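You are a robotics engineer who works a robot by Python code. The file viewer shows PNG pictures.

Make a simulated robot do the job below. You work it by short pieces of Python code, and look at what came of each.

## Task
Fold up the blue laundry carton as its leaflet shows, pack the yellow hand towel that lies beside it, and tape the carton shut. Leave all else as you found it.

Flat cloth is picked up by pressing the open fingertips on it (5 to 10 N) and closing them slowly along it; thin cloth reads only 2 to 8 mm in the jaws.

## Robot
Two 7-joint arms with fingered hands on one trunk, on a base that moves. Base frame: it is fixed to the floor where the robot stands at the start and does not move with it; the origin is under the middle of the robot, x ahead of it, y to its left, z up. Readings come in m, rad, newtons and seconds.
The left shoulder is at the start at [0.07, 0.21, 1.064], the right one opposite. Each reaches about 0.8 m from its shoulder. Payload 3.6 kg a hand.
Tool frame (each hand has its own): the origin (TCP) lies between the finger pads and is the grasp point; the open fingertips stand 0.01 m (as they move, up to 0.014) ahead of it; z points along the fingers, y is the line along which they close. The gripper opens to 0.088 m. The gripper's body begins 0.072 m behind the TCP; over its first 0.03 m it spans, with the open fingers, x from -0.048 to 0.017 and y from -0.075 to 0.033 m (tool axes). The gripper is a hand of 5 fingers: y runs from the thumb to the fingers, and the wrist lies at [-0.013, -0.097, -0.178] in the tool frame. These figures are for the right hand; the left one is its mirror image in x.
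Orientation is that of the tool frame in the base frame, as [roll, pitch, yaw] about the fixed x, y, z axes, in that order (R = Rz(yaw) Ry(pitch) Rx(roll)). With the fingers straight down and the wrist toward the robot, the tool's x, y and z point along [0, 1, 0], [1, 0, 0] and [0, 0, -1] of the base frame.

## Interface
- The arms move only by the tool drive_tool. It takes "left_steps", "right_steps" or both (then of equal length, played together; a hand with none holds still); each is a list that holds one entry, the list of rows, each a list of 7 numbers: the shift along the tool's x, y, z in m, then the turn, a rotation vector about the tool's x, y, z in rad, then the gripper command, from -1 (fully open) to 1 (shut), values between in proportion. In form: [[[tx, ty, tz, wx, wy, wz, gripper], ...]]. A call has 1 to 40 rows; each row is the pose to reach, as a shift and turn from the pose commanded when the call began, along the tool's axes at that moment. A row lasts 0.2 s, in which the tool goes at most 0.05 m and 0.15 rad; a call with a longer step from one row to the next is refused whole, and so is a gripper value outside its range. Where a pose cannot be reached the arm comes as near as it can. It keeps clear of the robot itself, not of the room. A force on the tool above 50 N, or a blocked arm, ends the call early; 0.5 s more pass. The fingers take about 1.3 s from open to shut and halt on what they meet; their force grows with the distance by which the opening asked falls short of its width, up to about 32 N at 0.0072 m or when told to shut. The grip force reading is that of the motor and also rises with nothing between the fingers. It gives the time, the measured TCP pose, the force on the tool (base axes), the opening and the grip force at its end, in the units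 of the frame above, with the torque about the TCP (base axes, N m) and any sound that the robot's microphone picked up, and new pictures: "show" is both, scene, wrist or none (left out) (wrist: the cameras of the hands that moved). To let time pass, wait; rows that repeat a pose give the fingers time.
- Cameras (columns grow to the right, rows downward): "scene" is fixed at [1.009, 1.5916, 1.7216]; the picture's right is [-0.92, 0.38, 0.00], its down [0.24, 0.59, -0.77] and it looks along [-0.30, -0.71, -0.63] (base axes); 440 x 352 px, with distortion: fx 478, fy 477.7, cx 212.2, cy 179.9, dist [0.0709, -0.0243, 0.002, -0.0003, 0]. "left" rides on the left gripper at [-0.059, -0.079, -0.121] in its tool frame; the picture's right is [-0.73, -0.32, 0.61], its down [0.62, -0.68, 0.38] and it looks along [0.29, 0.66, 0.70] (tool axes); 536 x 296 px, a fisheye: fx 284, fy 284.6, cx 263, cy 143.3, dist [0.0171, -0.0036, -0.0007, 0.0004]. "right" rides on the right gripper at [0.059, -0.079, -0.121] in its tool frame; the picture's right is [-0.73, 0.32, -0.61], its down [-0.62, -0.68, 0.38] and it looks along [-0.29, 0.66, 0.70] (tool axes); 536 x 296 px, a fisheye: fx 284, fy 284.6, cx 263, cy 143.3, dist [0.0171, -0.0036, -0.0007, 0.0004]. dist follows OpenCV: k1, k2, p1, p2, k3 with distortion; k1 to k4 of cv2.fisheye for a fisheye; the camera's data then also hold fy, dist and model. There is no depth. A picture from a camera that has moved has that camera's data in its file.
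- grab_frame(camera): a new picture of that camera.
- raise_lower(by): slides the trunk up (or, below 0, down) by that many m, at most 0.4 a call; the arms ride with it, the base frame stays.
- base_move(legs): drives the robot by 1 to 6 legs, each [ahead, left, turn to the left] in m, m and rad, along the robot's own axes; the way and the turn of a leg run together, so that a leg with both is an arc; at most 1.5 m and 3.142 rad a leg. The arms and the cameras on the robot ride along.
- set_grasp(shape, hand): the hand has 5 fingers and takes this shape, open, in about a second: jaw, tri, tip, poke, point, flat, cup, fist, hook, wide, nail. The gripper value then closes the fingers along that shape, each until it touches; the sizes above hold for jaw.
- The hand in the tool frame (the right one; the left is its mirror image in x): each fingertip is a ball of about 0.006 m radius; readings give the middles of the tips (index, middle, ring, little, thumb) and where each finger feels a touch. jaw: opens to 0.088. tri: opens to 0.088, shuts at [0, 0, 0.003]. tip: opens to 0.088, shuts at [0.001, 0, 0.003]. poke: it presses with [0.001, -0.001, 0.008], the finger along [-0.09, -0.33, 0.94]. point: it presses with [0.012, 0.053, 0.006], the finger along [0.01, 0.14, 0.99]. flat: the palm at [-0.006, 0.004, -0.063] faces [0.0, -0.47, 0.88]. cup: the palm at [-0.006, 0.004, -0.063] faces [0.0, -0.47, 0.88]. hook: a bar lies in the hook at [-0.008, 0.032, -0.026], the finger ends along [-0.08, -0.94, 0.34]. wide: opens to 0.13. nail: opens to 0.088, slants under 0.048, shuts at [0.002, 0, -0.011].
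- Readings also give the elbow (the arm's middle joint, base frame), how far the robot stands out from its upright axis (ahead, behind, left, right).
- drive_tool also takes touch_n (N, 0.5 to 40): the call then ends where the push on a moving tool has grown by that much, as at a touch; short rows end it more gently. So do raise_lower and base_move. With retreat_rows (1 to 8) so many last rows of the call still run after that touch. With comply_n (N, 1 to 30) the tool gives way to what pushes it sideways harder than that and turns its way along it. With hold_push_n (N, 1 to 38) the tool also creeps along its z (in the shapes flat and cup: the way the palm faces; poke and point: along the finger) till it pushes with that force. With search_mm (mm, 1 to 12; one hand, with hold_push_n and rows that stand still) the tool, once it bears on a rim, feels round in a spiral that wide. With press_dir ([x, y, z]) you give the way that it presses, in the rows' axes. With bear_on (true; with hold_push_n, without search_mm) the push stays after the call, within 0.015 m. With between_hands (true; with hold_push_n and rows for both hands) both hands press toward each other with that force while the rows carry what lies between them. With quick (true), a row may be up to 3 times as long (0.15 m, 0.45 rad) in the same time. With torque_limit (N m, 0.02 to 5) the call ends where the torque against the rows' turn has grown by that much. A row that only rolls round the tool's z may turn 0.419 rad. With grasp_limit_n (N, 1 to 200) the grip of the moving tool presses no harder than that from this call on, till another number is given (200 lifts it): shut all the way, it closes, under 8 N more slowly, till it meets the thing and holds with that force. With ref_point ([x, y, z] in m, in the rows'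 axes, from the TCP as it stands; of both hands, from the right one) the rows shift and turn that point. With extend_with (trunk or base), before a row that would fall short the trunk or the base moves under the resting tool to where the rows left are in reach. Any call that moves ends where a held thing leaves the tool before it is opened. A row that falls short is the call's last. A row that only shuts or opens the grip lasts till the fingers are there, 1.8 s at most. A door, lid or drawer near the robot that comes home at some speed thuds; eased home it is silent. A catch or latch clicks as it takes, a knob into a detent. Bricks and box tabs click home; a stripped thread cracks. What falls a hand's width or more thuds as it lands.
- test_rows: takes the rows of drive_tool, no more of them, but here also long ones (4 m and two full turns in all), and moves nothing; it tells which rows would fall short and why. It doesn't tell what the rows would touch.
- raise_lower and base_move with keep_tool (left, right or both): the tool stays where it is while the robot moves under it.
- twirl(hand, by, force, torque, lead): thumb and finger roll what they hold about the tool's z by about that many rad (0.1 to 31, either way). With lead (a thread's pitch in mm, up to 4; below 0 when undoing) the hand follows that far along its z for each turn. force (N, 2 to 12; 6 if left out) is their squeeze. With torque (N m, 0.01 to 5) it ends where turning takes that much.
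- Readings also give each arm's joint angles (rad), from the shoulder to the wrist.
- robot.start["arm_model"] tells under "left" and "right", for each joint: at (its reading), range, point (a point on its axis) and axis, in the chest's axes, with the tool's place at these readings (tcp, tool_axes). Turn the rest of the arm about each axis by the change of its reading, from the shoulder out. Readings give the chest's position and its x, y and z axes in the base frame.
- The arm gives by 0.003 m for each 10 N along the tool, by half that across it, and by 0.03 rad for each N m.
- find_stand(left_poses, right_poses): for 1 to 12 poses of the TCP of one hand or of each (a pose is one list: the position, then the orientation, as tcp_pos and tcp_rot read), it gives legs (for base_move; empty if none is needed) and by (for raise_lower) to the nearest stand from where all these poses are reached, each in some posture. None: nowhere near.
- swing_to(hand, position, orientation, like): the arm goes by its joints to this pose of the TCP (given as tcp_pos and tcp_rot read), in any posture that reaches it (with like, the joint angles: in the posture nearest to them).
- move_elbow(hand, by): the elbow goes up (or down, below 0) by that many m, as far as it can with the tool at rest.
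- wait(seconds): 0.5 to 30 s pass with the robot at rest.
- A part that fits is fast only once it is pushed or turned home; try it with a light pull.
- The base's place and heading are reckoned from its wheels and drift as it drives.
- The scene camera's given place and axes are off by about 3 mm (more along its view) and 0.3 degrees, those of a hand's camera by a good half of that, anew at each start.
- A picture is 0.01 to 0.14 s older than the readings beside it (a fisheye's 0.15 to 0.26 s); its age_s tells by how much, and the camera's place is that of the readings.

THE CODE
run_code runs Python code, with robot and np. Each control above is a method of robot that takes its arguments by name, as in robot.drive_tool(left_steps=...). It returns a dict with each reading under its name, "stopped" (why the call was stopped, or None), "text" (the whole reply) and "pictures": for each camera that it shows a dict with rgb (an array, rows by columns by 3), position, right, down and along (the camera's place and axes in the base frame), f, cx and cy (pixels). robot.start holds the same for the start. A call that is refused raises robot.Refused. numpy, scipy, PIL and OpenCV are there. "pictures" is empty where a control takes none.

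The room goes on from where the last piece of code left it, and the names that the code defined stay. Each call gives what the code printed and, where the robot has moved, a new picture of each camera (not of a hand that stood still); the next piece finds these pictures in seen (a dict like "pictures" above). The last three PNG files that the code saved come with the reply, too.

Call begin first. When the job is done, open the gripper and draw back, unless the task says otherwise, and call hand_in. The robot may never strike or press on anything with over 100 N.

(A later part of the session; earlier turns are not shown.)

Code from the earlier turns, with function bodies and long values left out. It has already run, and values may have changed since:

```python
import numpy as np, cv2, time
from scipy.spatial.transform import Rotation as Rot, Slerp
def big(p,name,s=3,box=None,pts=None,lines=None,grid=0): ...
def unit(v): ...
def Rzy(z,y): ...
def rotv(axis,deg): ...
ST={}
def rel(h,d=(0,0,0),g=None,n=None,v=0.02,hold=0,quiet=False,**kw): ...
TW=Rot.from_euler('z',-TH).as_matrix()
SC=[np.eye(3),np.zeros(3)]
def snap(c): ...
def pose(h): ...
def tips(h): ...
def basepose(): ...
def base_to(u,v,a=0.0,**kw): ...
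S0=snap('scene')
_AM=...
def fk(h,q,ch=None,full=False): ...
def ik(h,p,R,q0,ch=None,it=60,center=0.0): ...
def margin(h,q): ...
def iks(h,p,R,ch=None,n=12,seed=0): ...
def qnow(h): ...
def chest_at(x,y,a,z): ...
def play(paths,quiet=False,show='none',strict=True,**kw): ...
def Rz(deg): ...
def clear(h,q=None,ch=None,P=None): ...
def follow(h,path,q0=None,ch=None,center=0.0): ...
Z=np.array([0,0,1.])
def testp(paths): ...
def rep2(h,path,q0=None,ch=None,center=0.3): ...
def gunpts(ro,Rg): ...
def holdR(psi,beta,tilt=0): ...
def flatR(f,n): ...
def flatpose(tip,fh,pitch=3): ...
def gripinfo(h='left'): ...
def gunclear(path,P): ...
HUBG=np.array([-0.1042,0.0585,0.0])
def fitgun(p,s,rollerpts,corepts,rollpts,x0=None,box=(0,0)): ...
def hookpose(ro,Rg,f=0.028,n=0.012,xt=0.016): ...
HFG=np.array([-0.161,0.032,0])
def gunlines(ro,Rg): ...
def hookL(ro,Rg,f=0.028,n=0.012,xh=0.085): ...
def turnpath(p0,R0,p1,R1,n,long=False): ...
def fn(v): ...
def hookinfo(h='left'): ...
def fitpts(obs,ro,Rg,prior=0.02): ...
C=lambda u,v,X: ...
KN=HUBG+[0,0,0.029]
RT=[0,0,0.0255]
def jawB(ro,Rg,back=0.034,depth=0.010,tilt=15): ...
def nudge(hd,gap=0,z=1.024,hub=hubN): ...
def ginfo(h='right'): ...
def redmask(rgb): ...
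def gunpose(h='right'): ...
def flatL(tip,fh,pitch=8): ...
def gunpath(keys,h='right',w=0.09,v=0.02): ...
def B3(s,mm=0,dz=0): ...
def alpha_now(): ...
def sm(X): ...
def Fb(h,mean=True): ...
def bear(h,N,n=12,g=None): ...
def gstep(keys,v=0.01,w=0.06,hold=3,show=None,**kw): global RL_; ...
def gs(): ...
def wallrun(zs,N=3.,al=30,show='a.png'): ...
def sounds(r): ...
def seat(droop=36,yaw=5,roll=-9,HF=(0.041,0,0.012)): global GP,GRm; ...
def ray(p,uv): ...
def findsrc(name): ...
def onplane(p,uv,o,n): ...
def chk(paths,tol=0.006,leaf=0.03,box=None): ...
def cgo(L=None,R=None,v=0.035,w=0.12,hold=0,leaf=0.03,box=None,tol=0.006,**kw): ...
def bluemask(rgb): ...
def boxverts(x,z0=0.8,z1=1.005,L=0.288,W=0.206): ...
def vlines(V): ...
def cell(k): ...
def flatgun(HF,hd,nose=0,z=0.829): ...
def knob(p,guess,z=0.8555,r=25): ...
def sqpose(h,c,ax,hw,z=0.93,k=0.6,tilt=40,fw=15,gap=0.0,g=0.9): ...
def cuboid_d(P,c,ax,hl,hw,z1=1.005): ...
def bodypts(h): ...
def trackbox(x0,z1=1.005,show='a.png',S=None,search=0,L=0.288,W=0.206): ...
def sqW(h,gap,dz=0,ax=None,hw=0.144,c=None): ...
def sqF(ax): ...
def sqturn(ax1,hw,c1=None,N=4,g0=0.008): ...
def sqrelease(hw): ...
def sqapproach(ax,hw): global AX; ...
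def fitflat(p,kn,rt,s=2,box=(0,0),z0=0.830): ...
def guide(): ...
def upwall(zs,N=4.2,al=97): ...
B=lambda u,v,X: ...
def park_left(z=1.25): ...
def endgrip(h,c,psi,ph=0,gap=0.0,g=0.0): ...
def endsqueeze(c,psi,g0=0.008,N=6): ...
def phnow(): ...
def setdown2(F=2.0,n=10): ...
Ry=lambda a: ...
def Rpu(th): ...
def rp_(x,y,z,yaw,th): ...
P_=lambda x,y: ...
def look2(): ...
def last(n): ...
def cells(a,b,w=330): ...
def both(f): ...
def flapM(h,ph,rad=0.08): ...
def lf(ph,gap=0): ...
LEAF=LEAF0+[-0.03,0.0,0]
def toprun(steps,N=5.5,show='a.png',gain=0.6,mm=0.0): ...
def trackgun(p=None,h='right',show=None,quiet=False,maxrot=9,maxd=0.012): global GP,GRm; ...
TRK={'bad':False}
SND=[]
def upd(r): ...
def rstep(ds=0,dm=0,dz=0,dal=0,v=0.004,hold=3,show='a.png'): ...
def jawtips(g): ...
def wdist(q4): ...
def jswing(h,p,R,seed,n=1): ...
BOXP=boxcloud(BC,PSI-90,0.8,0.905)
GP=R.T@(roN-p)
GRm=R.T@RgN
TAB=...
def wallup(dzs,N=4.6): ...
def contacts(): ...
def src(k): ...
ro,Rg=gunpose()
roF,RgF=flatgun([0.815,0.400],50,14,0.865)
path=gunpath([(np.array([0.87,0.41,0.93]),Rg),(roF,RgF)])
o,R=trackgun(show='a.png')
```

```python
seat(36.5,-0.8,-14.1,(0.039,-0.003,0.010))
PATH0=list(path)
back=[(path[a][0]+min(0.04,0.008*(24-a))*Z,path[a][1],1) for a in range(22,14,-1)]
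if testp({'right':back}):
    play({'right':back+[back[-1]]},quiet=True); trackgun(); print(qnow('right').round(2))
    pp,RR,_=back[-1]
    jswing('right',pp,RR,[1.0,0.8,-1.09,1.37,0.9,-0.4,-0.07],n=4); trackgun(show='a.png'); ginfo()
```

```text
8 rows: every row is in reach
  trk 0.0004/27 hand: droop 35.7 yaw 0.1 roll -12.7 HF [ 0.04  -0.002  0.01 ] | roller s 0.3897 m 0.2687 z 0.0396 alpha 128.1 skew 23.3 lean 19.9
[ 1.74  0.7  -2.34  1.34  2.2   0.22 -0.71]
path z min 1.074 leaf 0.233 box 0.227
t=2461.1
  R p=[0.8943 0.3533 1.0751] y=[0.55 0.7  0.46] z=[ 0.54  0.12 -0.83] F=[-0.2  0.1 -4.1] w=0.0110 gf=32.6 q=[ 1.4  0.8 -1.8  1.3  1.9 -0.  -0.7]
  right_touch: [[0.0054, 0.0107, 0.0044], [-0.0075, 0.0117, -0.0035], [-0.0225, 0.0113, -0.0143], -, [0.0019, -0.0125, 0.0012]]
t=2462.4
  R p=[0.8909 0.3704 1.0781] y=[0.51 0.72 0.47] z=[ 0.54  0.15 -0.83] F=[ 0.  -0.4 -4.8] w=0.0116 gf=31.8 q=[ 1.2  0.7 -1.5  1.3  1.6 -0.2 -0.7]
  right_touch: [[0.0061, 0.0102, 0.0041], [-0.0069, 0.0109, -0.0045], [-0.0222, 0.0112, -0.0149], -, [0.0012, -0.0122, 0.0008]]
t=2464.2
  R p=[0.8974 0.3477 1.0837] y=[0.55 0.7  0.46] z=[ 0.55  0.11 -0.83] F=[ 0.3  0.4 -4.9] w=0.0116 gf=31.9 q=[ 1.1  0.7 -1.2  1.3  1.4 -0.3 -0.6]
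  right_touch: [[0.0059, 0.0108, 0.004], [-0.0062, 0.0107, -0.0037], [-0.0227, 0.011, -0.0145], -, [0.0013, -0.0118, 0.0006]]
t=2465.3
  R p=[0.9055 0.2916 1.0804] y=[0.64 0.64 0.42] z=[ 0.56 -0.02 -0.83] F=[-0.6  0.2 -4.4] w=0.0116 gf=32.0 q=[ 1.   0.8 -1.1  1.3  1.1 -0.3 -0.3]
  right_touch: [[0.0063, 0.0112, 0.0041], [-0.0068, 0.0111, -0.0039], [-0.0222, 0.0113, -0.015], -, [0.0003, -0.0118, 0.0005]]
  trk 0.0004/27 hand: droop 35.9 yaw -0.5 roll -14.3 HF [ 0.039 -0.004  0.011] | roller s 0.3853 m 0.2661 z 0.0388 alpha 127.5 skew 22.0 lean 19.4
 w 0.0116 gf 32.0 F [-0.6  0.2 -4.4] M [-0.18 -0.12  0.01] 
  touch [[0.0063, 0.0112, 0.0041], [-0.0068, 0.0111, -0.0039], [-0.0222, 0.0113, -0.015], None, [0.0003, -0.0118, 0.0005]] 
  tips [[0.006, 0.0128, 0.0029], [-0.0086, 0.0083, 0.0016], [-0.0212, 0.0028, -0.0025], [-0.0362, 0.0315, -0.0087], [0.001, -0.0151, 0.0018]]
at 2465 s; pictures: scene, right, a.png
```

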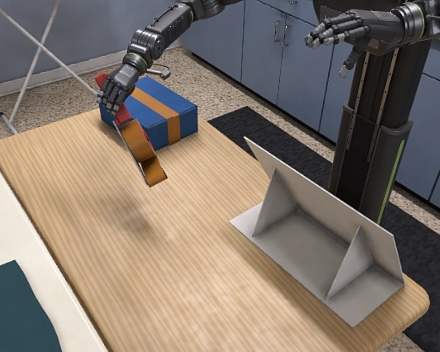

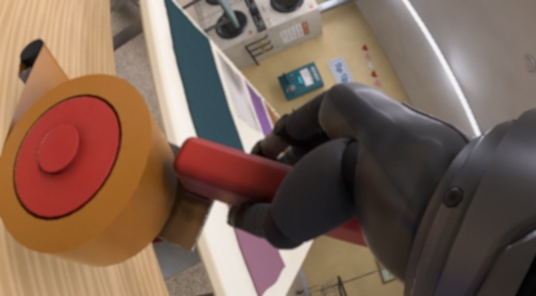

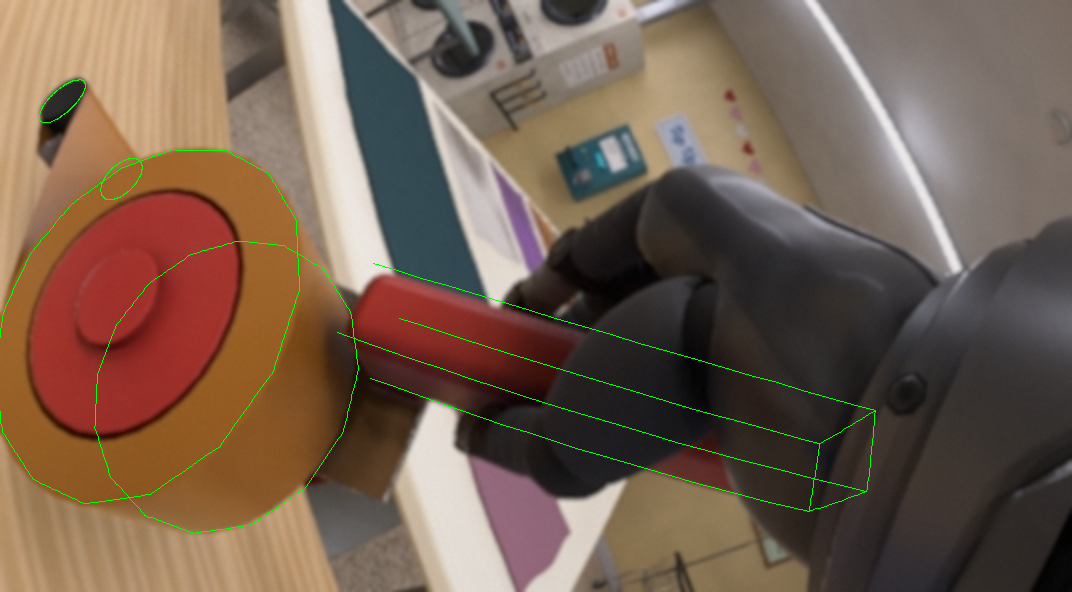

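```python
roF,RgF=flatgun([0.815,0.400],50,14,0.865)
path=gunpath([(roF,RgF)]); print(len(path),gunclear(path,BOXP),gunclear(path,LEAF),min(gunpts(p+R@GP,R@GRm)[:,2].min() for p,R,_ in path)); o=rep2('right',path)
if testp({'right':path}):
  for a in range(0,len(path),6):
    G0,R0=GP.copy(),GRm.copy()
    play({'right':path[a:a+6]},quiet=True); o,R=trackgun(show='a.png'); print('   low %.3f'%gunpts(o,R)[:,2].min(),ST['right_width'],R[2].round(2),qnow('right').round(2))
    if TRK['bad'] or (GP+GRm@HFG)[0]>0.062 or gunpts(o,R)[:,2].min()<0.812: break
ginfo(); print(tips('right').round(3)); contacts()
```

```text
20 0.102 0.118 0.8358911282117201
right err 0.000 0.000 marg 0.32 leaf 0.160 box 0.113 qend [ 0.77  0.54 -1.14  1.38  0.46 -1.09  1.81]
20 rows: every row is in reach
  trk 0.0003/11 hand: droop 36.6 yaw -0.3 roll -14.3 HF [ 0.039 -0.004  0.01 ] | roller s 0.4006 m 0.2877 z 0.0135 alpha 142.1 skew 33.9 lean 36.1
   low 0.890 0.0115 [-0.61 -0.53  0.59] [ 0.73  0.67 -0.79  1.37  0.5  -0.6   0.41]
  trk 0.0003/27 hand: droop 36.5 yaw -0.4 roll -15.1 HF [ 0.037 -0.004  0.013] | roller s 0.4174 m 0.3026 z -0.0131 alpha 153.7 skew 30.8 lean 55.3
   low 0.858 0.0115 [-0.41 -0.39  0.82] [ 0.56  0.52 -0.62  1.4   0.28 -0.86  0.86]
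  trk 0.0005/27 hand: droop 36.7 yaw 1.4 roll -12.6 HF [0.039 0.    0.012] | roller s 0.4293 m 0.3268 z -0.0373 alpha 158.2 skew 15.8 lean 72.6
   low 0.837 0.0115 [-0.29 -0.08  0.95] [ 0.48  0.35 -0.54  1.39  0.18 -1.13  1.26]
  trk 0.0003/27 hand: droop 36.6 yaw 1.2 roll -12.7 HF [ 0.04  -0.003  0.011] | roller s 0.4369 m 0.3337 z -0.0442 alpha 158.4 skew 9.6 lean 74.9
   low 0.832 0.0115 [-0.26  0.01  0.97] [ 0.47  0.27 -0.51  1.37  0.14 -1.2   1.39]
 w 0.0115 gf 31.8 F [-0.4  0.4 -4.8] M [-0.36  0.19  0.01] 
  touch [[0.0052, 0.0107, 0.0045], [-0.006, 0.0115, -0.0032], [-0.0225, 0.012, -0.0163], None, [0.0019, -0.011, 0.0013]] 
  tips [[0.005, 0.0127, 0.0028], [-0.0091, 0.008, 0.0022], [-0.0232, 0.003, -0.0012], [-0.0362, 0.0315, -0.0087], [0.0009, -0.0148, 0.0022]]
[[0.807 0.368 0.894]
 [0.794 0.362 0.891]
 [0.78  0.356 0.89 ]
 [0.79  0.325 0.886]
 [0.785 0.384 0.9  ]]
0 [-0.0316 -0.0102 -0.0183] tip [-0.0327 -0.0124 -0.0175]
1 [-0.0452 -0.0111 -0.019 ] tip [-0.0445 -0.0063 -0.0243]
2 [-0.0662 -0.0121 -0.0186] tip [-0.0579 -0.0004 -0.0288]
3 no touch tip [-0.0723 -0.0282 -0.0369]
4 [-0.0366  0.0108 -0.013 ] tip [-0.0369  0.0148 -0.0134]
at 2473 s; pictures: scene, right, a.png
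```

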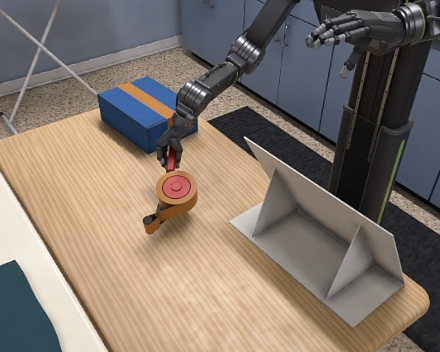

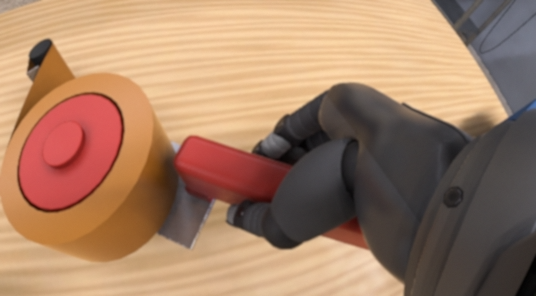

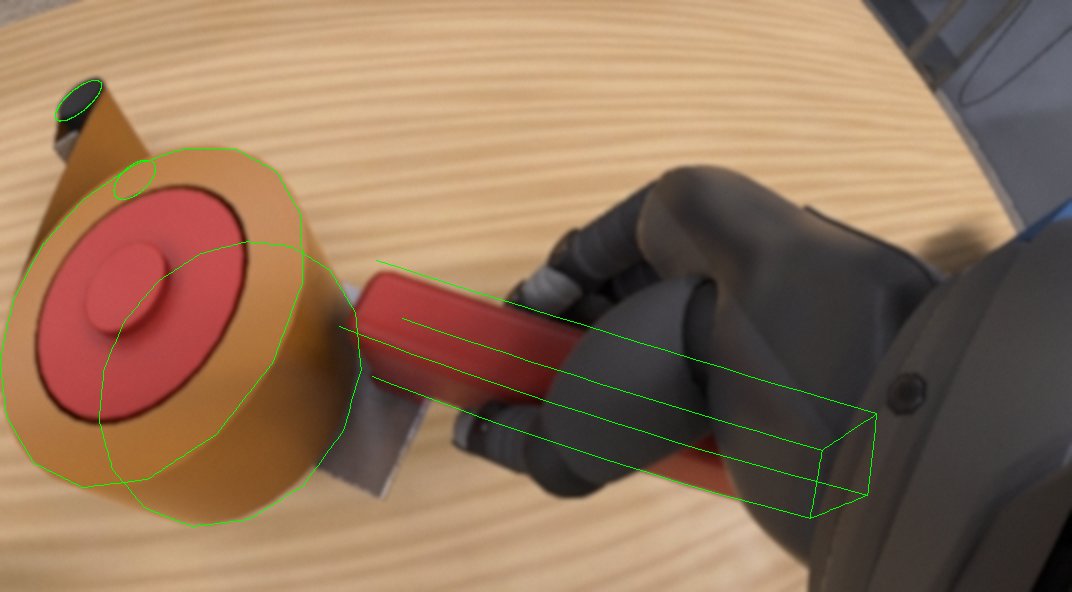

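```python
roF,RgF=flatgun([0.815,0.400],50,5.0,0.843)
pa=gunpath([(roF,RgF)],v=0.006,w=0.04); rep2('right',pa)
if testp({'right':pa}):
  play(chk({'right':pa+[pa[-1]]*2}),quiet=True); o,R=trackgun(); print('low %.3f'%gunpts(o,R)[:,2].min(),tips('right')[:,2].round(3),R[2].round(2))
  for k in range(8):
    r=rel('right',(0,0,-0.003),v=0.003,hold=3,quiet=True); F=TW@np.array(ST['right_mean force']); o,R=trackgun(quiet=True)
    print('F',F.round(1),'low %.3f'%gunpts(o,R)[:,2].min(),'tips %.4f'%tips('right')[:,2].min(),R[2].round(2),ST['right_touch'].count(None))
    if F[2]>-2.9 or tips('right')[:,2].min()<0.8115: break
trackgun(show='a.png'); big(snap('scene'),'b.png',7,box=(125,120,235,260)); print(qnow('right').round(2))
```

```text
right err 0.000 0.000 marg 0.29 leaf 0.162 box 0.117 qend [ 0.43  0.38 -0.66  1.24  0.25 -0.8   1.52]
7 rows: every row is in reach
right err 0.000 0.000 marg 0.29 leaf 0.162 box 0.117 qend [ 0.42  0.37 -0.63  1.24  0.24 -0.8   1.49]
  trk 0.0005/27 hand: droop 36.6 yaw 1.3 roll -13.5 HF [ 0.039 -0.001  0.012] | roller s 0.4417 m 0.3278 z -0.0603 alpha 173.3 skew 3.8 lean 85.3
low 0.814 [0.844 0.839 0.835 0.828 0.849] [-0.08 -0.01  1.  ]
F [ 0.   0.2 -4.3] low 0.811 tips 0.8249 [-0.09 -0.02  1.  ] 2
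F [ 0.1  0.  -4.3] low 0.806 tips 0.8208 [-0.08 -0.02  1.  ] 2
F [-0.3 -0.  -4.4] low 0.805 tips 0.8175 [-0.08 -0.02  1.  ] 1
F [ 0.  -0.1 -4.2] low 0.800 tips 0.8154 [-0.09 -0.02  1.  ] 1
F [-0.   0.2 -3.7] low 0.799 tips 0.8122 [-0.08 -0.03  1.  ] 1
F [-0.2 -0.4 -2.7] low 0.800 tips 0.8089 [-0.07 -0.03  1.  ] 1
  trk 0.0003/27 hand: droop 36.0 yaw 0.9 roll -14.7 HF [ 0.039 -0.003  0.01 ] | roller s 0.4431 m 0.3253 z -0.0741 alpha 174.5 skew 4.1 lean 85.7
[ 0.37  0.25 -0.47  1.17  0.18 -0.76  1.34]
at 2481 s; pictures: scene, right, a.png, b.png
```

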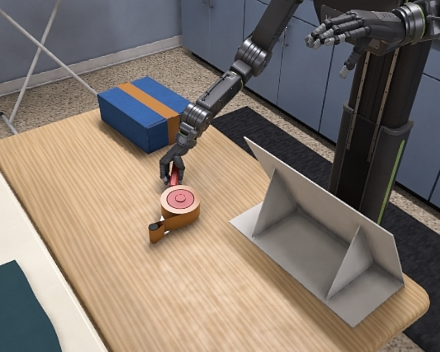

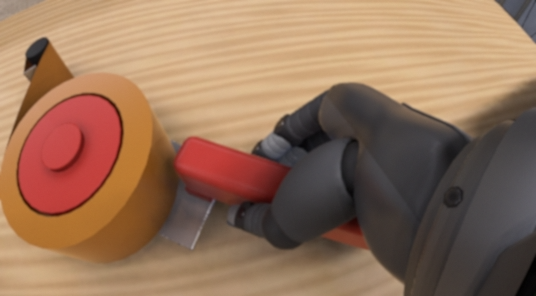

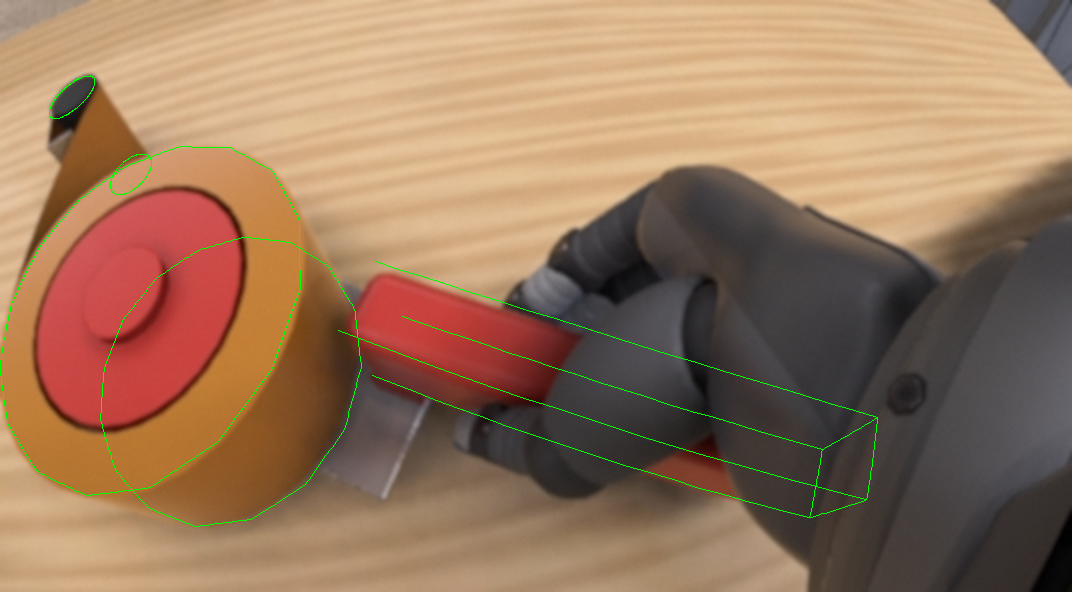

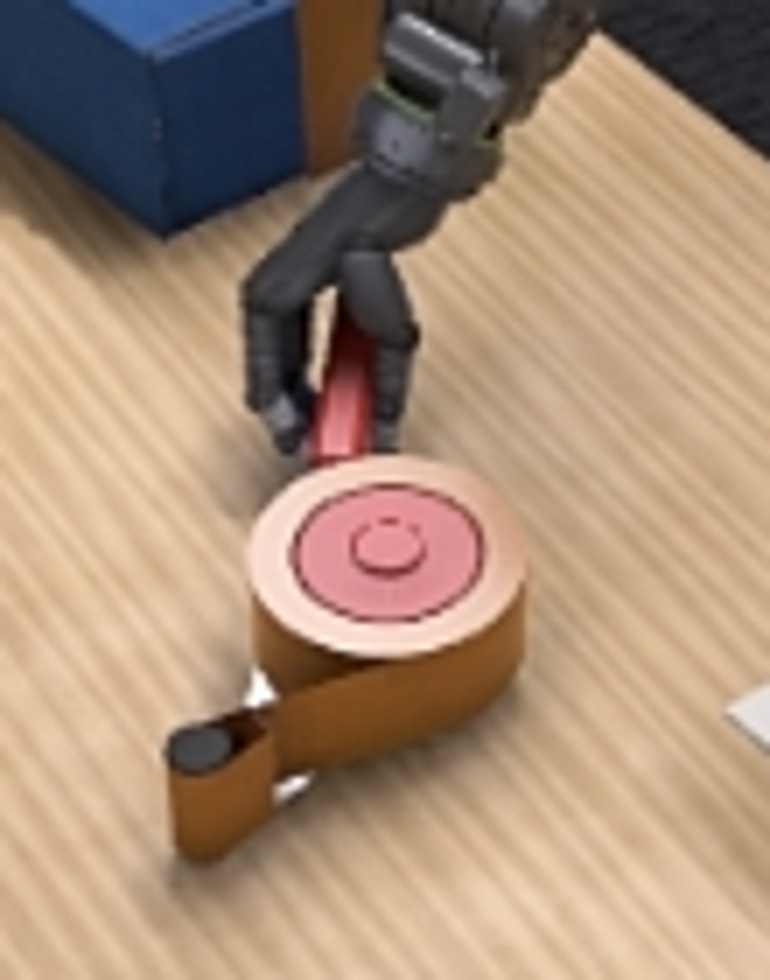

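```python
o,R=gunpose(); p,Rt=pose('right')
hc=o+R@(HFG+[-0.045,0,0]); ax=unit(np.r_[R[:2,0],0])
sgn=1 if abs((rotv(ax,10)@Rt)[2,1])<abs(Rt[2,1]) else -1
path=[]
for g,an in [(0.9,0),(0.8,0),(0.72,0),(0.65,0),(0.58,1),(0.5,2),(0.42,3),(0.34,5),(0.26,7),(0.18,9),(0.1,11),(0.0,12),(-0.1,13),(-0.2,14),(-0.3,14),(-0.4,14)]:
    Q=rotv(ax,sgn*an); pp=hc+Q@(p-hc); RR=Q@Rt; T=pp+jawtips(g)@RR.T; dz=max(0,0.8100-T[:,2].min()); path.append((pp+dz*Z,RR,g))
    print(g,an,'dz %.4f'%dz,((T+dz*Z-o)@R-HFG)[[0,2,3,4],1:].round(3).tolist())
k0=len(SND)
if testp({'right':path}):
    play({'right':path+[path[-1]]*2},quiet=True); ginfo(); print(SND[k0:],tips('right')[:,2].round(3))
    big(snap('right'),'a.png',2); big(snap('scene'),'b.png',7,box=(125,120,235,260))
```

```text
0.9 0 dz 0.0000 [[-0.007, -0.018], [-0.004, -0.031], [-0.006, -0.031], [0.01, -0.016]]
0.8 0 dz 0.0000 [[-0.009, -0.019], [-0.006, -0.032], [-0.008, -0.032], [0.013, -0.016]]
0.72 0 dz 0.0000 [[-0.011, -0.019], [-0.008, -0.033], [-0.009, -0.032], [0.014, -0.016]]
0.65 0 dz 0.0000 [[-0.012, -0.02], [-0.009, -0.034], [-0.011, -0.033], [0.016, -0.015]]
0.58 1 dz 0.0000 [[-0.014, -0.02], [-0.011, -0.034], [-0.013, -0.033], [0.017, -0.016]]
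0.5 2 dz 0.0000 [[-0.016, -0.02], [-0.013, -0.034], [-0.015, -0.033], [0.018, -0.016]]
0.42 3 dz 0.0000 [[-0.018, -0.021], [-0.016, -0.035], [-0.017, -0.033], [0.02, -0.016]]
0.34 5 dz 0.0000 [[-0.02, -0.02], [-0.018, -0.035], [-0.02, -0.033], [0.021, -0.016]]
0.26 7 dz 0.0000 [[-0.023, -0.02], [-0.021, -0.034], [-0.022, -0.032], [0.022, -0.017]]
0.18 9 dz 0.0000 [[-0.025, -0.02], [-0.024, -0.034], [-0.025, -0.032], [0.023, -0.017]]
0.1 11 dz 0.0000 [[-0.028, -0.019], [-0.027, -0.033], [-0.028, -0.031], [0.024, -0.018]]
0.0 12 dz 0.0000 [[-0.03, -0.018], [-0.03, -0.033], [-0.03, -0.03], [0.026, -0.018]]
-0.1 13 dz 0.0000 [[-0.032, -0.018], [-0.033, -0.032], [-0.033, -0.029], [0.028, -0.018]]
-0.2 14 dz 0.0000 [[-0.035, -0.017], [-0.035, -0.032], [-0.035, -0.028], [0.03, -0.019]]
-0.3 14 dz 0.0000 [[-0.037, -0.017], [-0.038, -0.032], [-0.037, -0.028], [0.032, -0.019]]
-0.4 14 dz 0.0000 [[-0.039, -0.017], [-0.04, -0.032], [-0.039, -0.028], [0.034, -0.018]]
16 rows: every row is in reach
 w 0.0626 gf 0.0 F [ 0.1  0.2 -0.1] M [-0.    0.03 -0.03] 
  touch None 
  tips [[0.0058, 0.0372, 0.0033], [-0.009, 0.0375, 0.0034], [-0.0231, 0.0361, 0.0006], [-0.0358, 0.0373, -0.0107], [-0.0008, -0.0384, 0.0031]]
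[] [0.829 0.822 0.816 0.819 0.825]
at 2486 s; pictures: scene, right, a.png, b.png
```

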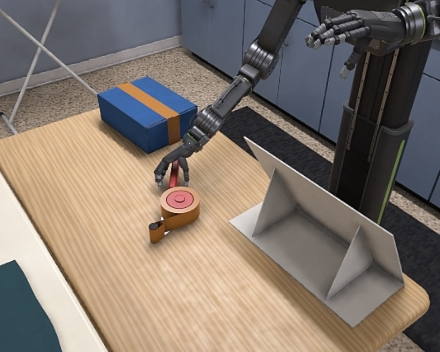

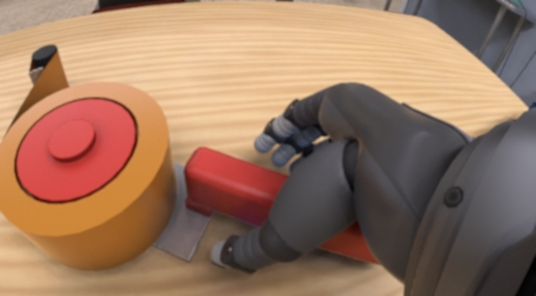

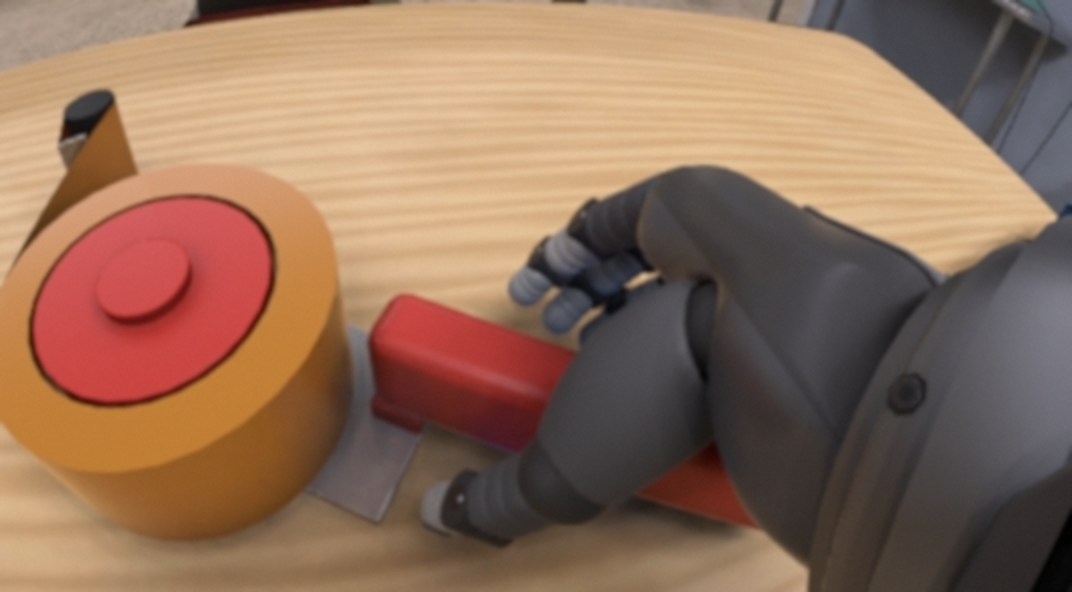

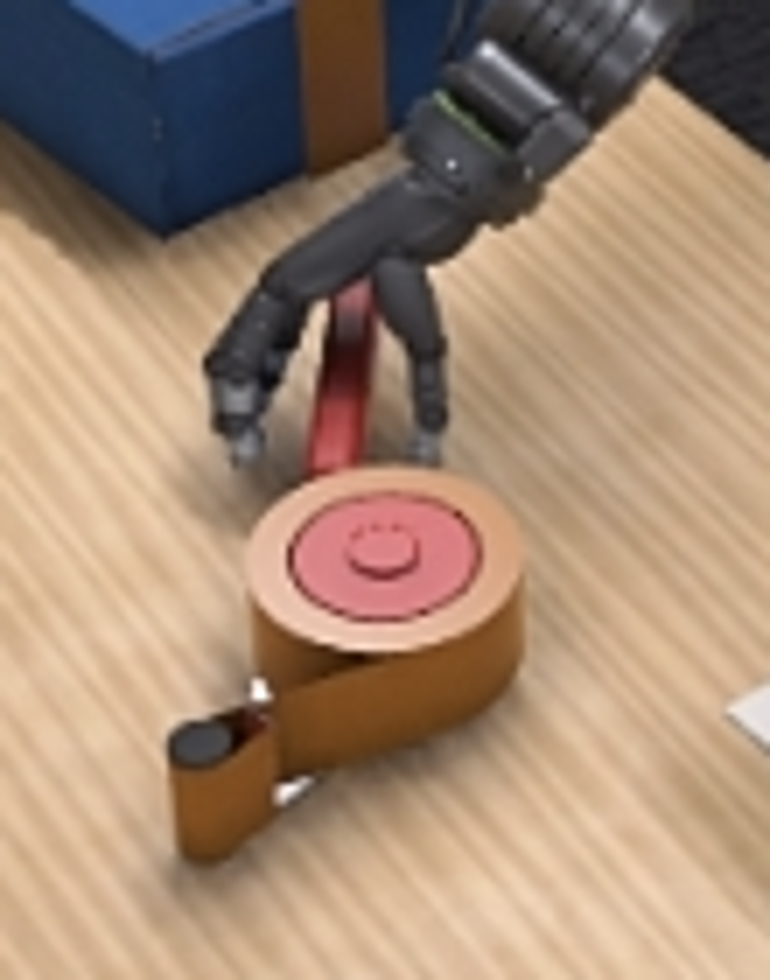

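```python
pr=snap('right'); roG,RgG=fitflat(pr,(143,280),(89,110))
rel('right',(0,0,0.11),v=0.012,quiet=True); print(qnow('right').round(2))
ps=snap('scene')
big(S0,'a.png',7,box=(75,135,225,260),grid=10); big(ps,'b.png',7,box=(75,135,225,260),grid=10)
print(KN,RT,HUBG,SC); last('onz'); last('px'); last('snap')
```

```text
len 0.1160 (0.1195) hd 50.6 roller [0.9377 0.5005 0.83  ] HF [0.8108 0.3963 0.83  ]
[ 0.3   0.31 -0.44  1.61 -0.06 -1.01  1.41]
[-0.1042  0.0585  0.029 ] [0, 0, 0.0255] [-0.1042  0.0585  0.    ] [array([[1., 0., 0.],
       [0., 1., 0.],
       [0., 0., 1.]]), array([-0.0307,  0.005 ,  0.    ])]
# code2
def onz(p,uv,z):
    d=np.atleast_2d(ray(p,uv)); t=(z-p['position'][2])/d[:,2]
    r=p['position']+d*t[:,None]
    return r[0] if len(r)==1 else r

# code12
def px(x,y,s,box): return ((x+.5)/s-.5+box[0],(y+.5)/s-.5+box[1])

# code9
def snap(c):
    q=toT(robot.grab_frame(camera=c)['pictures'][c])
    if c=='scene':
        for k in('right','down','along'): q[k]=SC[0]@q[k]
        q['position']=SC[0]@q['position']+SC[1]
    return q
at 2488 s; pictures: scene, right, a.png, b.png
```

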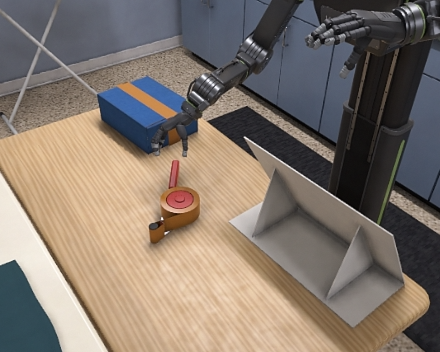

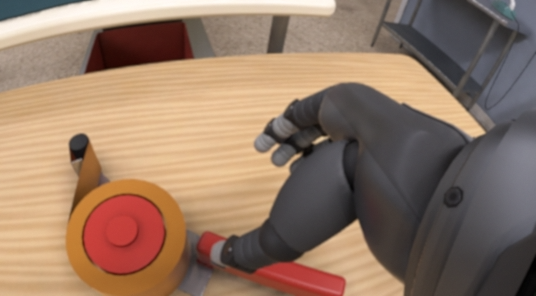

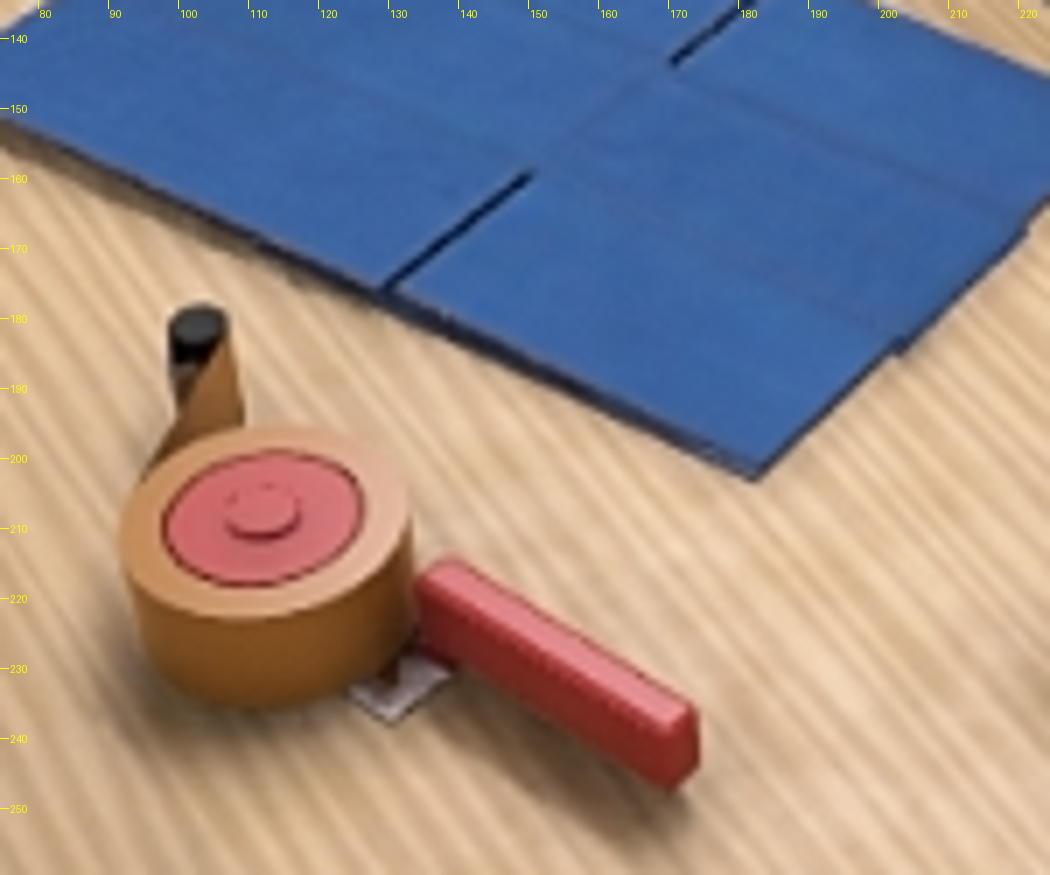

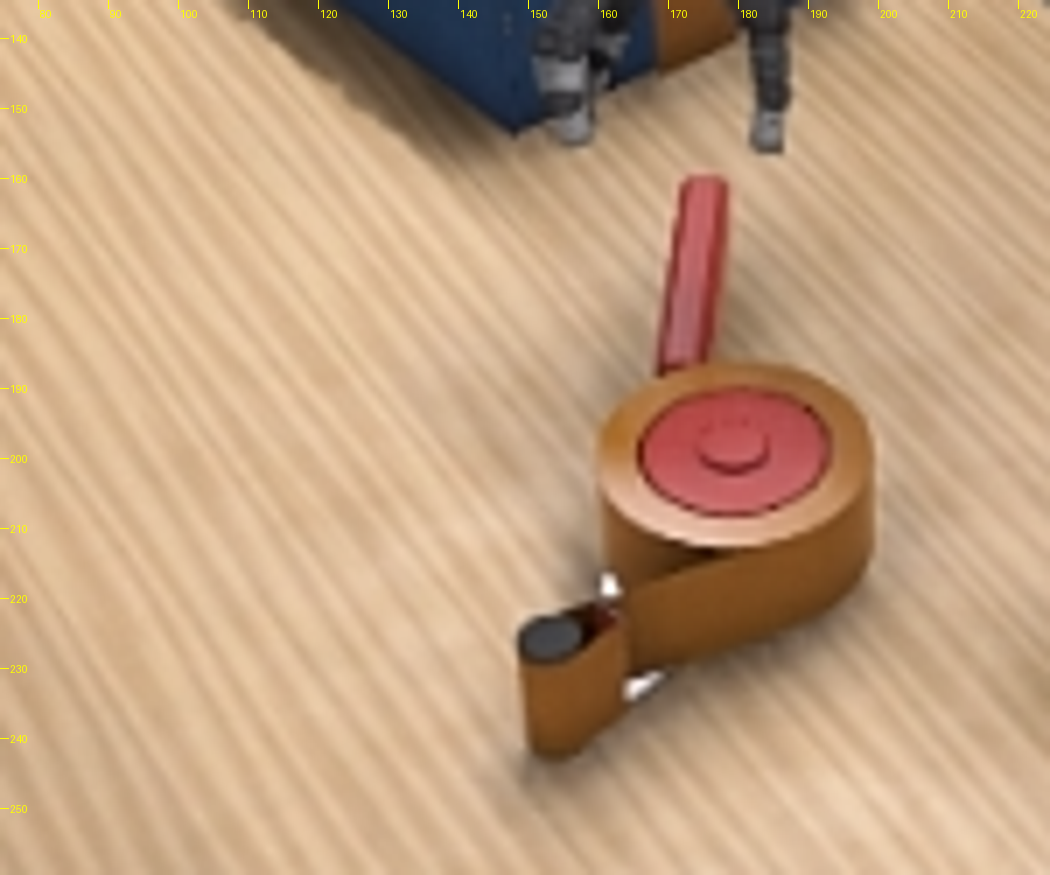

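```python
BX7=(75,135)
roS,RgS=fitflat(ps,(733,443),(551,637),7,BX7)
roH,RgH=fitflat(ps,(263,508),(199,326),7,BX7)
pr=snap('right'); roG,RgG=fitflat(pr,(122,230),(79,142),1)
OFF=(roG+RgG@HFG)-(roS+RgS@HFG); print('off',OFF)
roHome=roH+OFF; hdH=np.degrees(np.arctan2(RgH[1,0],RgH[0,0])); hdG=np.degrees(np.arctan2(RgG[1,0],RgG[0,0]))
HUBH=roHome+RgH@HUBG; HUBN=roG+RgG@HUBG; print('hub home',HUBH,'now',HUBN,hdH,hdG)
print(ST['stands out'],basepose(),TAB if np.size(TAB)<20 else np.shape(TAB)); last('Rd'); last('chk'); last('plan'); last('caps')
```

```text
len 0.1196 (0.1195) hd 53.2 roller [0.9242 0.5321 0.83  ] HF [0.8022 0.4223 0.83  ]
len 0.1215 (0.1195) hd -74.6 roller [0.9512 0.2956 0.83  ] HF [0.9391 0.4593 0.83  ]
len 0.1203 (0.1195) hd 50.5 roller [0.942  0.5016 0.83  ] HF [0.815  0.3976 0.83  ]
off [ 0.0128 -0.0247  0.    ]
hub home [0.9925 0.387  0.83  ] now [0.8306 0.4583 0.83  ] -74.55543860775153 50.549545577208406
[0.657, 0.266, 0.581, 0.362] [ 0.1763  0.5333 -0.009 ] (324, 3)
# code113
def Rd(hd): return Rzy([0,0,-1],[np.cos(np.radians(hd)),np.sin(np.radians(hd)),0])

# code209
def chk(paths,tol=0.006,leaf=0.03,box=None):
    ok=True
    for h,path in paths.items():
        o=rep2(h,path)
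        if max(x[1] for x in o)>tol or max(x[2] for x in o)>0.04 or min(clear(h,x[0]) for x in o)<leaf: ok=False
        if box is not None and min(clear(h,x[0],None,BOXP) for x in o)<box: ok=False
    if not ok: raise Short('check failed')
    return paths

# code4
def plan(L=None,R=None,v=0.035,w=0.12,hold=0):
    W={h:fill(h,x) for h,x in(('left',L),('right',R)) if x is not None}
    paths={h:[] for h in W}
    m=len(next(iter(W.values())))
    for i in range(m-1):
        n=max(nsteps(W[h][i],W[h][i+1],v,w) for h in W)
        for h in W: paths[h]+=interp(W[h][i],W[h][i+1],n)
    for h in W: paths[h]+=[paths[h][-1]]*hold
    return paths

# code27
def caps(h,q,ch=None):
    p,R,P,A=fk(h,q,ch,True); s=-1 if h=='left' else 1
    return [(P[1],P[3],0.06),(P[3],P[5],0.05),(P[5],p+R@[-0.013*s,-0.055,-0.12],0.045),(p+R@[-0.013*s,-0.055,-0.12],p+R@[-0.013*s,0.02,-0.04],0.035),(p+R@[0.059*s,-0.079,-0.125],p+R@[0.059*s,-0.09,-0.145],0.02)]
at 2488 s; pictures: none, as the robot has not moved
```

```python
hdHome=hdH-1.5
LEAF=LEAF+np.array([0.008,-0.018,0]); BOXP=BOXP+np.array([0.008,-0.018,0])
def gunat(hub,hd):
    Rg=Rz(hd); ro=np.array([hub[0],hub[1],0.830])-Rg@HUBG; return ro,Rg
def pinchat(hub,hd,sg,tilt=0,back=0.045,z=0.833,pitch=0):
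    ro,Rg=gunat(hub,hd); p=ro+Rg@(HFG+[-back,0,0]); p[2]=z
    R=Rzy([0,0,-1],sg*Rg[:,1]); R=rotv(R[:,0],tilt)@rotv(R[:,1],pitch)@R
    return p,R
def slidepath(h0,hd0,h1,hd1,sg,n=None,**kw):
    n=n or int(max(abs(hd1-hd0)/3.5,np.linalg.norm(np.array(h1)[:2]-np.array(h0)[:2])/0.008))+1
    return [(*pinchat(np.array(h0)[:2]*(1-u)+np.array(h1)[:2]*u,hd0+(hd1-hd0)*u,sg,**kw),1) for u in np.linspace(0,1,n+1)]
def evalslide(h,path,ch):
    out=[]
    for q in iks(h,path[0][0],path[0][1],ch,n=5)[:2]:
        o=follow(h,path,q,ch,0.3)
        out.append((round(max(x[1] for x in o),3),round(max(x[2] for x in o),3),round(min(margin(h,x[0]) for x in o),2),min(clear(h,x[0],ch) for x in o),min(clear(h,x[0],ch,BOXP) for x in o),q.round(1).tolist(),o[-1][0].round(1).tolist()))
    return out
MID=(0.89,0.40)
for hdm in (15,0):
  for (xb,yb,zc) in [(0.18,0.53,1.28),(0.26,0.53,1.30)]:
    ch=chest_at(xb,yb,0,zc); print('S1 R',hdm,xb,yb,zc,evalslide('right',slidepath(HUBN,hdG,MID,hdm,-1,n=6),ch))
  for (xb,yb,zc) in [(0.26,0.15,1.28)]:
    ch=chest_at(xb,yb,0,zc); print('S1 L',hdm,xb,yb,zc,evalslide('left',slidepath(HUBN,hdG,MID,hdm,-1,n=6),ch))
  for (xb,yb,zc) in [(0.28,0.53,1.25),(0.28,0.40,1.25)]:
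    ch=chest_at(xb,yb,0,zc); print('S2 R',hdm,xb,yb,zc,evalslide('right',slidepath(MID,hdm,HUBH,hdHome,1,n=8),ch))
```

```text
S1 R 15 0.18 0.53 1.28 [(np.float64(0.0), 0.0, 0.05, np.float64(0.09), np.float64(0.132), [1.1, 0.4, -1.6, 1.2, 0.5, -1.2, 1.8], [1.2, 0.1, -1.8, 0.6, 0.9, -1.4, 2.1]), (np.float64(0.0), 0.0, 0.08, np.float64(0.079), np.float64(0.132), [0.5, -0.1, -0.2, 1.2, -0.5, -1.3, 1.0], [0.8, -0.3, 0.2, 0.6, -1.0, -1.3, 1.6])]
S1 R 15 0.26 0.53 1.3 [(np.float64(0.001), 0.002, 0.03, np.float64(0.071), np.float64(0.132), [0.2, -0.1, -0.2, 1.5, -0.6, -1.3, 0.9], [0.4, -0.4, 0.2, 1.2, -1.0, -1.4, 1.4]), (np.float64(0.0), 0.0, 0.03, np.float64(0.09), np.float64(0.132), [1.0, 0.5, -1.7, 1.5, 0.4, -1.4, 2.0], [1.3, 0.3, -2.1, 1.2, 1.0, -1.4, 2.5])]
S1 L 15 0.26 0.15 1.28 [(np.float64(0.0), 0.0, 0.47, np.float64(0.026), np.float64(0.146), [0.8, 0.9, -1.4, 1.5, 1.1, -0.5, -0.0], [0.8, 0.7, -1.1, 1.2, 1.7, -0.9, -1.2])]
S2 R 15 0.28 0.53 1.25 [(np.float64(0.023), 0.115, 0.03, np.float64(0.129), np.float64(0.089), [1.1, 0.6, -1.7, 1.1, -1.0, 1.1, 1.5], [0.8, -0.1, -0.3, 0.6, -2.8, 0.8, 3.0]), (np.float64(0.0), 0.0, 0.24, np.float64(0.132), np.float64(0.089), [1.0, 0.6, -1.4, 1.1, 1.9, -1.2, -1.6], [1.0, 0.2, -1.2, 0.9, 0.6, -0.8, 0.6])]
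S2 R 15 0.28 0.4 1.25 [(np.float64(0.017), 0.248, 0.03, np.float64(0.136), np.float64(0.071), [1.2, 0.4, -1.8, 1.1, -1.0, 0.9, 1.7], [1.1, -0.4, -0.3, 0.1, -2.8, 0.5, 3.0]), (np.float64(0.006), 0.008, 0.06, np.float64(0.122), np.float64(0.089), [1.0, 0.4, -1.4, 1.1, 1.8, -1.1, -1.4], [1.1, -0.3, -1.3, 0.2, 0.7, -0.6, 0.5])]
S1 R 0 0.18 0.53 1.28 [(np.float64(0.004), 0.009, 0.03, np.float64(0.058), np.float64(0.141), [1.1, 0.4, -1.6, 1.2, 0.5, -1.2, 1.8], [1.1, -0.2, -2.0, 0.2, 1.2, -1.4, 2.2]), (np.float64(0.004), 0.008, 0.04, np.float64(0.055), np.float64(0.141), [0.5, -0.1, -0.2, 1.2, -0.5, -1.3, 1.0], [1.0, -0.3, 0.6, 0.2, -1.3, -1.4, 2.0])]
S1 R 0 0.26 0.53 1.3 [(np.float64(0.038), 0.053, 0.03, np.float64(0.061), np.float64(0.141), [0.2, -0.1, -0.2, 1.5, -0.6, -1.3, 0.9], [0.6, -0.4, 0.3, 0.8, -1.1, -1.4, 1.7]), (np.float64(0.0), 0.0, 0.03, np.float64(0.071), np.float64(0.141), [1.0, 0.5, -1.7, 1.5, 0.4, -1.4, 2.0], [1.3, 0.1, -2.3, 1.0, 1.4, -1.4, 2.7])]
S1 L 0 0.26 0.15 1.28 [(np.float64(0.0), 0.0, 0.32, np.float64(0.011), np.float64(0.157), [0.8, 0.9, -1.4, 1.5, 1.1, -0.5, -0.0], [0.9, 0.7, -1.2, 1.0, 1.8, -1.1, -1.5])]
S2 R 0 0.28 0.53 1.25 [(np.float64(0.023), 0.115, 0.03, np.float64(0.129), np.float64(0.087), [1.2, 0.7, -1.7, 1.3, -1.1, 0.8, 1.8], [0.8, -0.1, -0.3, 0.6, -2.8, 0.8, 3.0]), (np.float64(0.0), 0.0, 0.41, np.float64(0.129), np.float64(0.102), [0.9, 0.7, -1.3, 1.3, 1.8, -1.0, -1.2], [1.0, 0.2, -1.2, 0.9, 0.6, -0.8, 0.6])]
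S2 R 0 0.28 0.4 1.25 [(np.float64(0.024), 0.201, 0.03, np.float64(0.137), np.float64(0.06), [1.1, 0.5, -1.6, 1.3, -1.4, 0.8, 2.1], [1.1, -0.3, -0.2, 0.1, -2.8, 0.5, 3.0]), (np.float64(0.006), 0.008, 0.06, np.float64(0.122), np.float64(0.091), [0.9, 0.4, -1.3, 1.3, 1.6, -0.9, -1.0], [1.1, -0.3, -1.3, 0.2, 0.7, -0.6, 0.5])]
at 2488 s; pictures: none, as the robot has not moved
```

```python
def fmt(o): return [tuple(float(x) if not isinstance(x,list) else x for x in r) for r in o]
p_,R_=pinchat(HUBN,hdG,1,tilt=15); print((p_+R_@[-0.013,-0.097,-0.178]-p_).round(3),R_[:,2].round(2))
for tilt,pitch in [(0,0),(-14,0),(14,0),(-14,-20),(-14,20),(0,-20)]:
  for (xb,yb,zc) in [(0.28,0.53,1.28),(0.28,0.53,1.36)]:
    ch=chest_at(xb,yb,0,zc)
    path=slidepath(HUBN,hdG,MID,0,1,n=5,tilt=tilt,pitch=pitch)+slidepath(MID,0,HUBH,hdHome,1,n=7,tilt=tilt,pitch=pitch)[1:]
    # follow backwards from the good end posture
    q,e,a=ik('right',path[-1][0],path[-1][1],np.array([1.0,0.2,-1.2,0.9,0.6,-0.8,0.6]),ch,80,0.3)
    o=follow('right',path[::-1],q,ch,0.3)[::-1]
    print(tilt,pitch,zc,[float(round(margin('right',x[0]),2) if x[1]<0.002 and x[2]<0.01 else -round(x[1]+x[2],2)) for x in o],o[0][0].round(1),min(clear('right',x[0],ch) for x in o),min(clear('right',x[0],ch,BOXP) for x in o))
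```

```text
[ 0.045 -0.02   0.197] [ 0.2  -0.16 -0.97]
0 0 1.28 [0.03, 0.06, 0.15, 0.24, 0.33, 0.41, 0.51, 0.6, 0.67, 0.71, 0.71, 0.67, 0.52] [ 1.2  0.3 -1.9  0.7  2.3 -1.4 -2.3] 0.125 0.095
0 0 1.36 [-0.05, -0.02, 0.07, 0.2, 0.3, 0.4, 0.51, 0.63, 0.75, 0.7, 0.61, 0.36, -0.04] [ 1.   0.1 -2.2  0.2  2.5 -1.4 -2.5] 0.098 0.095
-14 0 1.28 [-0.12, -0.06, 0.03, 0.05, 0.19, 0.31, 0.45, 0.64, 0.9, 0.99, 0.89, 0.76, 0.62] [ 1.3  0.3 -2.4  0.7  2.8 -1.4 -2.5] 0.128 0.062
-14 0 1.36 [-0.34, -0.27, -0.18, -0.09, -0.01, 0.34, 0.59, 0.81, 0.75, 0.66, 0.72, 0.57, -0.01] [ 1.   0.1 -1.8  0.1 -0.8  1.4  0.5] 0.098 0.067
14 0 1.28 [0.19, 0.24, 0.29, 0.33, 0.38, 0.42, 0.46, 0.49, 0.51, 0.51, 0.52, 0.5, -0.03] [ 1.2  0.5 -1.7  1.1  1.8 -1.2 -2. ] 0.101 0.123
14 0 1.36 [0.19, 0.25, 0.31, 0.36, 0.41, 0.46, 0.51, 0.55, 0.6, 0.56, -0.01, -0.07, -0.07] [ 1.   0.3 -1.6  0.7  1.7 -1.2 -2.2] 0.091 0.123
-14 -20 1.28 [-0.03, 0.11, 0.29, 0.47, 0.71, 0.77, 0.55, 0.92, 1.01, 0.91, 0.76, 0.65, 0.49] [ 1.3  0.3 -2.4  0.6 -0.   1.4  0.3] 0.078 0.03
-14 -20 1.36 [-0.24, -0.14, 0.05, 0.35, 0.58, 0.83, 0.91, 0.94, 0.93, 0.8, 0.64, 0.45, -0.02] [ 0.9  0.2 -1.7  0.1 -0.7  1.4  0.3] 0.049 0.032
-14 20 1.28 [-0.25, -0.21, -0.16, -0.11, -0.06, -0.01, 0.09, 0.25, 0.4, 0.56, 0.75, 0.73, 0.66] [ 1.4  0.2 -2.5  0.8  2.8 -1.4 -2.3] 0.147 0.076
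-14 20 1.36 [-0.51, -0.45, -0.39, -0.31, -0.23, -0.14, -0.06, -0.04, -0.03, -0.02, -0.01, -0.02, -0.04] [ 1.   0.  -1.9  0.1 -0.8  1.4  0.8] 0.137 0.086
0 -20 1.28 [0.14, 0.24, 0.35, 0.46, 0.59, 0.74, 0.84, 0.82, 0.74, 0.65, 0.57, 0.52, 0.39] [ 1.   0.6 -1.4  1.   2.  -1.3 -2.4] 0.074 0.056
0 -20 1.36 [0.06, 0.21, 0.32, 0.44, 0.58, 0.76, 0.98, 0.96, 0.86, 0.75, 0.61, 0.39, -0.05] [ 0.9  0.3 -1.2  0.4  1.9 -1.4 -2.7] 0.045 0.056
at 2488 s; pictures: none, as the robot has not moved
```

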